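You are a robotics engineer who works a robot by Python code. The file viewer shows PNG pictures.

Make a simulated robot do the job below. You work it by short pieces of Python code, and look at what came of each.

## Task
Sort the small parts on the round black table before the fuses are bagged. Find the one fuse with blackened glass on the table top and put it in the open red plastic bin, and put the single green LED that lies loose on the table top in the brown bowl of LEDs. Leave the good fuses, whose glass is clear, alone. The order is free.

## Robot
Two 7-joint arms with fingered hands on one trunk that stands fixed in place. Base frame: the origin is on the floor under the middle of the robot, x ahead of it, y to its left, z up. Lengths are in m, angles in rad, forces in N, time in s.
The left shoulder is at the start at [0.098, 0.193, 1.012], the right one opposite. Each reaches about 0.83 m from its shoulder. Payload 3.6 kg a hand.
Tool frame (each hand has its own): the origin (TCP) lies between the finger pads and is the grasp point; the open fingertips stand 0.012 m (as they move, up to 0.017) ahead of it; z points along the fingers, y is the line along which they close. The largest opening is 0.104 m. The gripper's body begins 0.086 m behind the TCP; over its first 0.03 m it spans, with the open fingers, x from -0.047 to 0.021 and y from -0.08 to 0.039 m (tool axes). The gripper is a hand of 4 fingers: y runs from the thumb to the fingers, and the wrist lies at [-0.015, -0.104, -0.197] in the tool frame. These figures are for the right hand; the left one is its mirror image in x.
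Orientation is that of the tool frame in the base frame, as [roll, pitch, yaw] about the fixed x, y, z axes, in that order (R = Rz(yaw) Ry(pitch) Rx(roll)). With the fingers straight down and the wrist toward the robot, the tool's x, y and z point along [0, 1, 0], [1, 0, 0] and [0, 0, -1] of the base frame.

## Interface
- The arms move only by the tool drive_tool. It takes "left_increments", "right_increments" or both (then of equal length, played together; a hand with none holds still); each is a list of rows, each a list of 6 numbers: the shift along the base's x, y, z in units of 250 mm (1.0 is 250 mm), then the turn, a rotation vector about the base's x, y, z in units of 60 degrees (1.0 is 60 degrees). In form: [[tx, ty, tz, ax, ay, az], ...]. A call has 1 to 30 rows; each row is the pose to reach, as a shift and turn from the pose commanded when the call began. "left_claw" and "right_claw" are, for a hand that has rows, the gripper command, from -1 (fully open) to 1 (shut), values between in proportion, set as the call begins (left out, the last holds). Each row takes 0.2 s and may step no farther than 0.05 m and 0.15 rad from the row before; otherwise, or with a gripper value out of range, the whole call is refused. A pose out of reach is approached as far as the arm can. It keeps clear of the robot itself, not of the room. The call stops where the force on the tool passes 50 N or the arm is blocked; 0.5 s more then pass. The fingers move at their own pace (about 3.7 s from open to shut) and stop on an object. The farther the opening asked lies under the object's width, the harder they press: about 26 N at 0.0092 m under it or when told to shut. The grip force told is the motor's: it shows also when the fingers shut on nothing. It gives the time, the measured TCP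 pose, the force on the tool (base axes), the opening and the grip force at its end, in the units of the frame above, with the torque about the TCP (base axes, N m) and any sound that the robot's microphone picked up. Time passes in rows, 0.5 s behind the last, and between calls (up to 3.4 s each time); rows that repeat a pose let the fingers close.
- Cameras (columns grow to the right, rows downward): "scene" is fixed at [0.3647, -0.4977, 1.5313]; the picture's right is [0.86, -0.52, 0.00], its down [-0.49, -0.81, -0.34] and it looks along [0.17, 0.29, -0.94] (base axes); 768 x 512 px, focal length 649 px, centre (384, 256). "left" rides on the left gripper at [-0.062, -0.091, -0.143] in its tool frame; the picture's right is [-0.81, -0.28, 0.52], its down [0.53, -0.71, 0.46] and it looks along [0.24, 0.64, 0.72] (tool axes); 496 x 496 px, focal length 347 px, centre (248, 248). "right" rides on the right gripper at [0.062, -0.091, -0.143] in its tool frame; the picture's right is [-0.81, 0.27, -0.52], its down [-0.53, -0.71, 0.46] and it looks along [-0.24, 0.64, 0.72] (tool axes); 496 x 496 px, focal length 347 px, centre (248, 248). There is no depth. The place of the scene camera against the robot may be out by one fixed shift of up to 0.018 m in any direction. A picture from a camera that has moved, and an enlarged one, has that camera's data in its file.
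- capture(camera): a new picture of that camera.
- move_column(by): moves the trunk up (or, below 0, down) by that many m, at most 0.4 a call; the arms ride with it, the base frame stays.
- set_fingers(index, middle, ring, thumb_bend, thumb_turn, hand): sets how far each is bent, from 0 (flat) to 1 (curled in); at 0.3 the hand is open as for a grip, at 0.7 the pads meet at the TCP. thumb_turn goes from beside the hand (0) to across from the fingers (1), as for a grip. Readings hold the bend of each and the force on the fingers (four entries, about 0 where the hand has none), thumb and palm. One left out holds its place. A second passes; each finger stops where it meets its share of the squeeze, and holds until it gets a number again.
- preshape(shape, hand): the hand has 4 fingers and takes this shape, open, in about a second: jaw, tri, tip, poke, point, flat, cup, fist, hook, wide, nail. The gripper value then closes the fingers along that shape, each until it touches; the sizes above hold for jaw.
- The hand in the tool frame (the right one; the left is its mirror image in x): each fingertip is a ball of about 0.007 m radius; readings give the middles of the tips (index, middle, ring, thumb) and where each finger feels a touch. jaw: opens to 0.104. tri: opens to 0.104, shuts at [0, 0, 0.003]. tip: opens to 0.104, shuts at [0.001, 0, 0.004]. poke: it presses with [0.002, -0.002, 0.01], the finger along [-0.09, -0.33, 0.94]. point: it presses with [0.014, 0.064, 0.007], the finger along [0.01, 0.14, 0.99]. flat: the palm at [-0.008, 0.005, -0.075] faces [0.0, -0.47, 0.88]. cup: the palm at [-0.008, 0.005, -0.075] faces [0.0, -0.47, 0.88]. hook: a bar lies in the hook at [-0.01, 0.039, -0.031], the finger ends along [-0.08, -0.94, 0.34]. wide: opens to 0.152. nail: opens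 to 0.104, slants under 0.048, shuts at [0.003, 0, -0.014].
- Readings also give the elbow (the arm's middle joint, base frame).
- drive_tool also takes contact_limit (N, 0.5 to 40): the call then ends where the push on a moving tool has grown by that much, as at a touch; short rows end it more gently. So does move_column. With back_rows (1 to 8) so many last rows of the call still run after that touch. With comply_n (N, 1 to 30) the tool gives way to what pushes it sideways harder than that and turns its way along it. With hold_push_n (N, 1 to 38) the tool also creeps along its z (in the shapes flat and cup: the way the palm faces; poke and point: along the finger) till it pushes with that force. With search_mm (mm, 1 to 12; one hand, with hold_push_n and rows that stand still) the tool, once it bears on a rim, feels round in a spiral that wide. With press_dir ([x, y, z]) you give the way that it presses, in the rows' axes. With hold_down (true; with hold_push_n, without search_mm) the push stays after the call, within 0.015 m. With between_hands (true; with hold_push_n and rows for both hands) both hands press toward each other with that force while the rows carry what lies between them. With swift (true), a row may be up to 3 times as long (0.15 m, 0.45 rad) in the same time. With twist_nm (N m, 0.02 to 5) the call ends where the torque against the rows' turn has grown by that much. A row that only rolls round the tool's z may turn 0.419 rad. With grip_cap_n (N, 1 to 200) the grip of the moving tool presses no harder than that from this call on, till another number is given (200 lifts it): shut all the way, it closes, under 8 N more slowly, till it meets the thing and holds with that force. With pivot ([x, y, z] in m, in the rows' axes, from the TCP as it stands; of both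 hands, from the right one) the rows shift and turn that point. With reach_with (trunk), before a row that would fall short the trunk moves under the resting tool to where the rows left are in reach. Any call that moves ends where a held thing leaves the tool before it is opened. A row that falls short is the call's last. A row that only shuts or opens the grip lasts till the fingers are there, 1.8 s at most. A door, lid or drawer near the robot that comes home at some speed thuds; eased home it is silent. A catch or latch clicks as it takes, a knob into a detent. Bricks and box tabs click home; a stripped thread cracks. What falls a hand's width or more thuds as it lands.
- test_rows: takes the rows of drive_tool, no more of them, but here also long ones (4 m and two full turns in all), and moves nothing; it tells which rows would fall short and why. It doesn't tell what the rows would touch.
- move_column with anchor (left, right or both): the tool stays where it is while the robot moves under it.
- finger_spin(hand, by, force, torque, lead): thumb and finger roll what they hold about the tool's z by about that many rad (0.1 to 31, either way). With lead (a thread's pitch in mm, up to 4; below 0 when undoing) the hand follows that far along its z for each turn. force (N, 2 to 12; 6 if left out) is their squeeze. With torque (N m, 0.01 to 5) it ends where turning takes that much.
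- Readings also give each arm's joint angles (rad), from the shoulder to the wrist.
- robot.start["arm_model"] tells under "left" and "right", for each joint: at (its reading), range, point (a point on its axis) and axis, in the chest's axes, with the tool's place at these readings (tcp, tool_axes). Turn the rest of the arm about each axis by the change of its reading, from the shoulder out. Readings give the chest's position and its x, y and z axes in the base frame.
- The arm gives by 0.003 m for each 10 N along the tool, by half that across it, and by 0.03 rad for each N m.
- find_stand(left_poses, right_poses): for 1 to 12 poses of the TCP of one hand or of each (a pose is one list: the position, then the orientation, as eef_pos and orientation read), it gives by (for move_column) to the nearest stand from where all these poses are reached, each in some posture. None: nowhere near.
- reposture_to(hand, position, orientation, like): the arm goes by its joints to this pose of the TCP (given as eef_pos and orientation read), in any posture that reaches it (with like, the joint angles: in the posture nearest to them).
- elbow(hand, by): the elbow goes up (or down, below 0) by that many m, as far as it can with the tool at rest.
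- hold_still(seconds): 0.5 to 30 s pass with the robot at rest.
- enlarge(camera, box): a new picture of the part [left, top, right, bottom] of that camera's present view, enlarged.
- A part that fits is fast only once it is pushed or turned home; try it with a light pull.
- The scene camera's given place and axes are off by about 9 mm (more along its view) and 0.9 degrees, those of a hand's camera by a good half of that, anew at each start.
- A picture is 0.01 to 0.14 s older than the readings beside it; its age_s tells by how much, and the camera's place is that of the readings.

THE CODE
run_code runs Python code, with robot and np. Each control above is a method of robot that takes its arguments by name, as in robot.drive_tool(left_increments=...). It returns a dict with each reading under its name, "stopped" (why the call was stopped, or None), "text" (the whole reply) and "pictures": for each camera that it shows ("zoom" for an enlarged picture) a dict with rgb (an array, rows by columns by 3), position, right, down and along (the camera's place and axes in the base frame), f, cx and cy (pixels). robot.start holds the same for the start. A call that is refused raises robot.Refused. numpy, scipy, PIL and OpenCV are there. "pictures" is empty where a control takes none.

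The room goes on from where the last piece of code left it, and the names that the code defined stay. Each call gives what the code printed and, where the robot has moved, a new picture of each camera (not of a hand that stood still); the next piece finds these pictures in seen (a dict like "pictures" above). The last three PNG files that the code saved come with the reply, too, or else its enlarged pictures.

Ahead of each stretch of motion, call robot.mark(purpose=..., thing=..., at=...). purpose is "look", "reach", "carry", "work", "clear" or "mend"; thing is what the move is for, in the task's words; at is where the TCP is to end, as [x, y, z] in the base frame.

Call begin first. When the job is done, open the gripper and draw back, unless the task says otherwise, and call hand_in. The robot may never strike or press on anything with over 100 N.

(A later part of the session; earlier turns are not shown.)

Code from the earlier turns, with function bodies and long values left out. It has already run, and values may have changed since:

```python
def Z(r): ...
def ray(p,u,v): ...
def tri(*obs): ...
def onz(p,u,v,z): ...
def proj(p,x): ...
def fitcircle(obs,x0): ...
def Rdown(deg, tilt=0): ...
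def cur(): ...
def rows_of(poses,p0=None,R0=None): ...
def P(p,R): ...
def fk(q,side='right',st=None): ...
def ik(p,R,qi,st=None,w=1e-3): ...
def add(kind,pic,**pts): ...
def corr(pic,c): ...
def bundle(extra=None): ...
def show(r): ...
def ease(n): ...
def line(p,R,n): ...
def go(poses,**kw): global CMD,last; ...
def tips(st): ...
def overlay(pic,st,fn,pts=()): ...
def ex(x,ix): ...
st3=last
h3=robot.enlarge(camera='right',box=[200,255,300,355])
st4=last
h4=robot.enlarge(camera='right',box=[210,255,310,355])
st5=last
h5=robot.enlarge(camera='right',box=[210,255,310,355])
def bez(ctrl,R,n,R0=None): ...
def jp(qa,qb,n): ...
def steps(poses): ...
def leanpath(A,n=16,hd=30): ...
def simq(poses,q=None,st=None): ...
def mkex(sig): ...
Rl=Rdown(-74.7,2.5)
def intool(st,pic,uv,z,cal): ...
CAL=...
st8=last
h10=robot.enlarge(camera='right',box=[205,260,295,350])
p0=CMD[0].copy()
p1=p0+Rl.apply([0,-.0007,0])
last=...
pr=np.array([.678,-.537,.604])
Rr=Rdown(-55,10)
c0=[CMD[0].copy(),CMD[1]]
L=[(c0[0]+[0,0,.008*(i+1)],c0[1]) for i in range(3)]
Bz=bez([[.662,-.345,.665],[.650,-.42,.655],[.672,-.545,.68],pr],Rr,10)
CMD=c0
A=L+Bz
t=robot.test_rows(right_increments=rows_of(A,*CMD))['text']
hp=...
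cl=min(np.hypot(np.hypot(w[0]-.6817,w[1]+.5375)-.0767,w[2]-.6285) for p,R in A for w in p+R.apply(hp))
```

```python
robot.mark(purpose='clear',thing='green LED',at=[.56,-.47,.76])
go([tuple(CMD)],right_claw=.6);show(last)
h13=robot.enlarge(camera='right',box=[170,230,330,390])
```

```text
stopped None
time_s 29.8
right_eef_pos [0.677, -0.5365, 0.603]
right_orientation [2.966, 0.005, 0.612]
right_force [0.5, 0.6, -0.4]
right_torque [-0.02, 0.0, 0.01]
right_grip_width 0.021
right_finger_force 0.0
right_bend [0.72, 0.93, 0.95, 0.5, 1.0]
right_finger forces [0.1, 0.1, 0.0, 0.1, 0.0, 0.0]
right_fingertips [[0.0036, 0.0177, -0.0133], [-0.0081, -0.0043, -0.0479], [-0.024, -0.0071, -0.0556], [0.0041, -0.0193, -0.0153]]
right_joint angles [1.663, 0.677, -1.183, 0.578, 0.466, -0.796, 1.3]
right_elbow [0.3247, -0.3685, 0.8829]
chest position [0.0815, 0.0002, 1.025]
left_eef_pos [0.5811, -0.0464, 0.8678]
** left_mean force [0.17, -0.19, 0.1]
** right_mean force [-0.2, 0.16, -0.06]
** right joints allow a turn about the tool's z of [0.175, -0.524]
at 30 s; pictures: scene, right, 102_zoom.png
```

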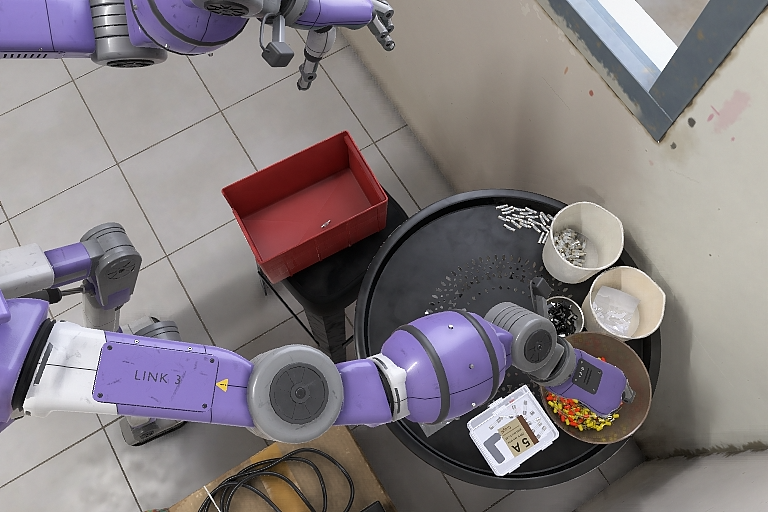

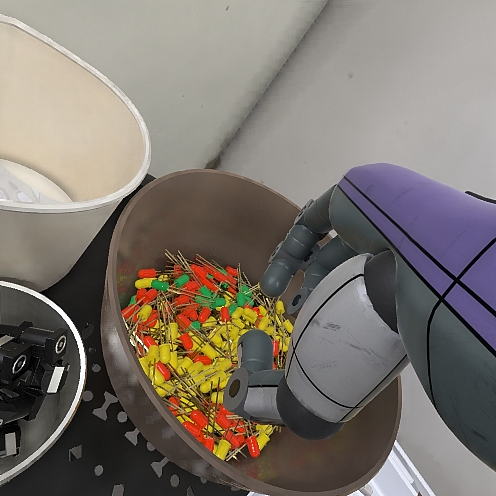

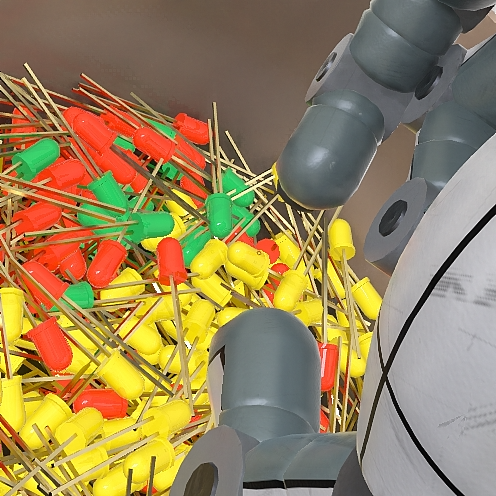

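```python
A=bez([[.676,-.533,.72],[.62,-.51,.76],[.50,-.49,.77]],Rdown(-45,5),14)
t=robot.test_rows(right_increments=rows_of(A,*CMD))['text'];print(t,steps(A))
if 'every row' in t:
    robot.mark(purpose='clear',thing='green LED',at=[.50,-.49,.77])
    go(A,right_claw=-1);show(last)
    e1=robot.enlarge(camera='scene',box=[530,325,660,450])
    e2=robot.enlarge(camera='scene',box=[340,180,680,500])
    e3=robot.enlarge(camera='scene',box=[290,150,390,250])
```

```text
every row is in reach
right fingertips at the last pose, as now bent (base frame): [[0.514, -0.5, 0.784], [0.488, -0.491, 0.816], [0.474, -0.5, 0.823], [0.488, -0.474, 0.782]] (np.float64(0.024999623858383592), 0.017347134695103822)
stopped None
time_s 36.8
right_eef_pos [0.4997, -0.4893, 0.7685]
right_orientation [3.056, 0.005, 0.788]
right_force [0.2, 0.5, -0.4]
right_torque [-0.01, 0.02, 0.01]
right_grip_width 0.1018
right_finger_force 0.0
right_bend [0.3, 0.93, 0.95, 0.32, 0.99]
right_finger forces [0.1, 0.0, 0.0, 0.0, 0.1, 0.0]
right_fingertips [[0.0, 0.0583, 0.0015], [-0.0086, -0.0046, -0.0466], [-0.0249, -0.0076, -0.056], [0.0001, -0.0597, 0.0011]]
right_joint angles [1.587, 1.552, -1.107, 1.969, 0.764, -1.215, 1.395]
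right_elbow [0.13, -0.503, 1.0029]
chest position [0.0816, 0.0002, 1.0246]
left_eef_pos [0.5812, -0.0464, 0.8677]
** right joints allow a turn about the tool's z of [2.094, -3.665]
at 37 s; pictures: scene, right, 106_zoom.png, 107_zoom.png, 108_zoom.png
```

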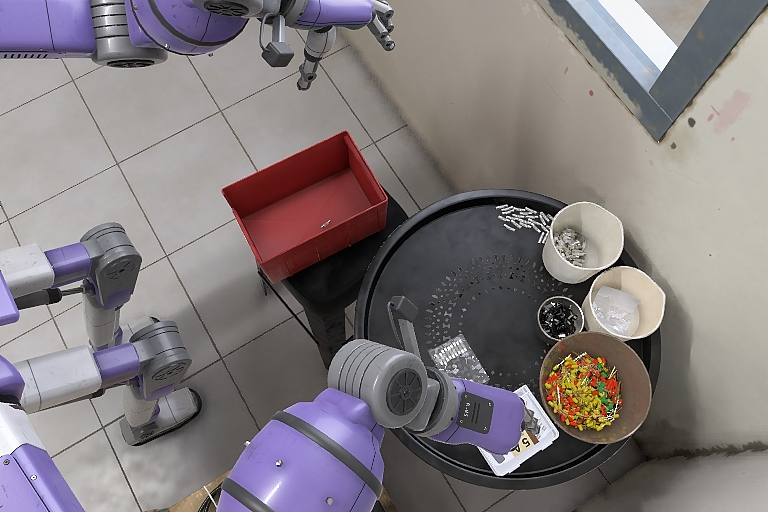

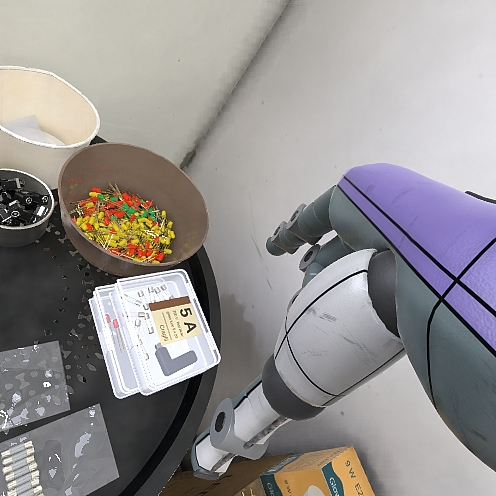

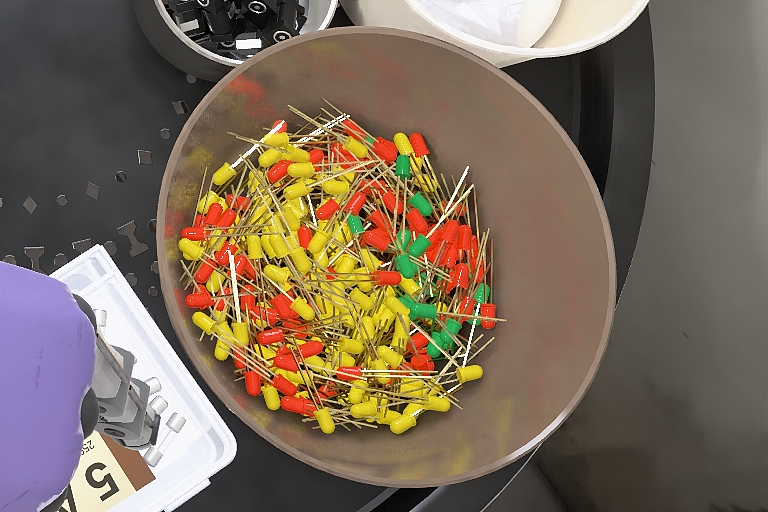

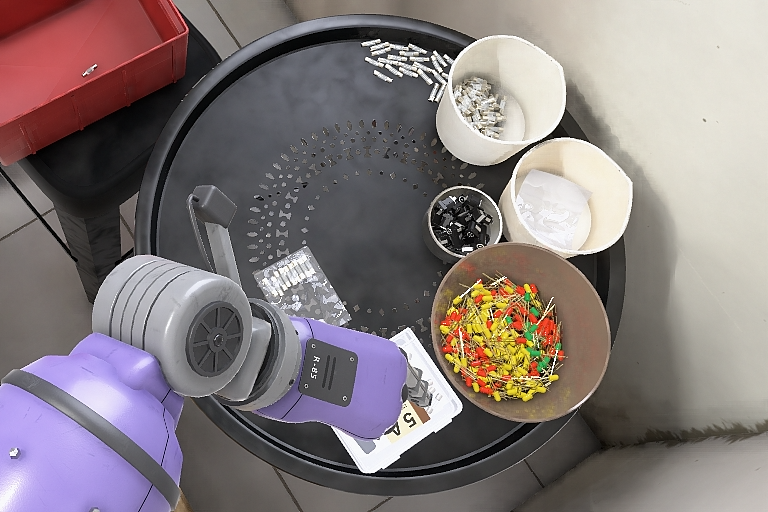

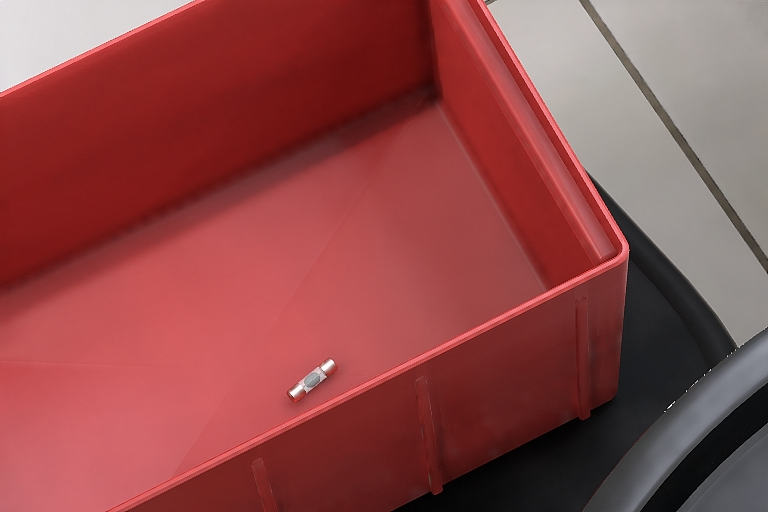

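```python
import cv2
def greens(pic):
    hsv=cv2.cvtColor(np.array(pic['rgb']).astype('uint8'),cv2.COLOR_RGB2HSV)
    m=((hsv[...,0]>55)&(hsv[...,0]<85)&(hsv[...,1]>130)&(hsv[...,2]>50)).astype('uint8')
    n,l,s,c=cv2.connectedComponentsWithStats(m);return [(c[i],s[i,4]) for i in range(1,n) if s[i,4]>=3]
for box in ([330,170,520,340],[500,170,690,340],[330,330,520,512],[500,330,690,512],[600,300,768,512]):
    p=Z(robot.enlarge(camera='scene',box=box))
    print(box,[(np.round(onz(corr(p,CAL['s']),*c,.58)[:2]-[.6817,-.5375],3).tolist(),int(a)) for c,a in greens(p)])
f1=robot.enlarge(camera='scene',box=[565,370,615,420])
f2=robot.enlarge(camera='right',box=[80,180,165,265])
f3=robot.enlarge(camera='right',box=[0,120,260,380])
```

```text
[330, 170, 520, 340] []
[500, 170, 690, 340] []
[330, 330, 520, 512] []
[500, 330, 690, 512] [([0.034, 0.034], 3), ([0.038, 0.02], 104), ([0.035, 0.006], 110), ([0.011, 0.013], 76), ([0.022, -0.0], 41), ([0.025, -0.005], 112), ([0.017, -0.008], 138), ([0.033, -0.03], 32), ([0.036, -0.03], 7), ([0.012, -0.023], 186), ([0.018, -0.033], 59), ([0.024, -0.035], 3), ([0.026, -0.037], 3), ([0.012, -0.035], 105), ([0.007, -0.036], 54)]
[600, 300, 768, 512] [([0.038, 0.02], 76), ([0.035, 0.006], 87), ([0.011, 0.013], 51), ([0.022, -0.0], 27), ([0.021, -0.007], 184), ([0.033, -0.03], 27), ([0.012, -0.022], 136), ([0.018, -0.033], 43), ([0.012, -0.035], 77), ([0.007, -0.036], 35)]
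at 41 s; pictures: 115_zoom.png, 116_zoom.png, 117_zoom.png
```

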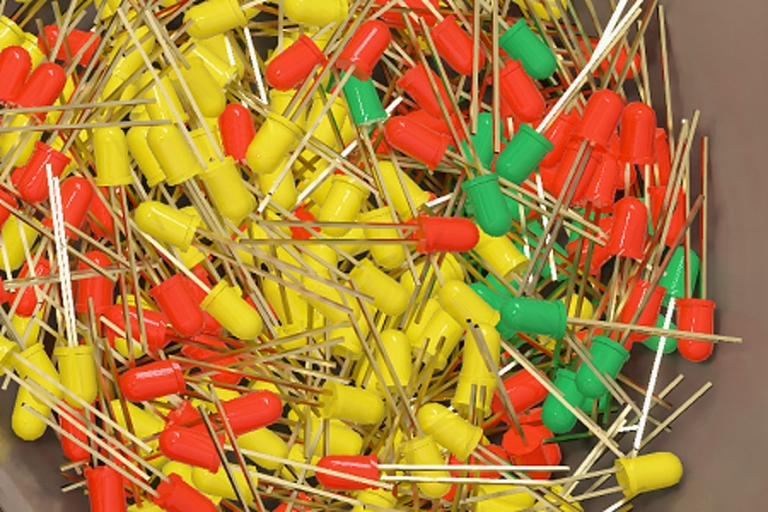

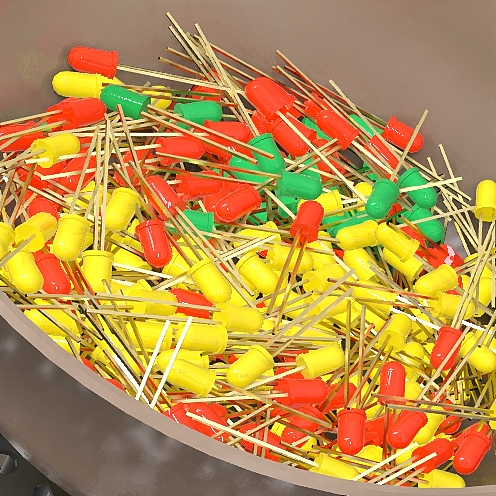

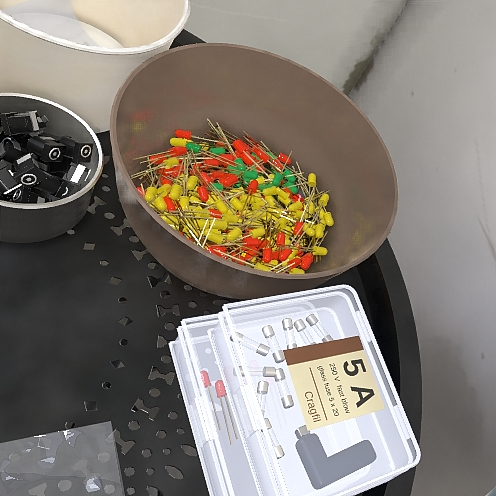

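Request:
hand_in()

```text
Handed in.
```

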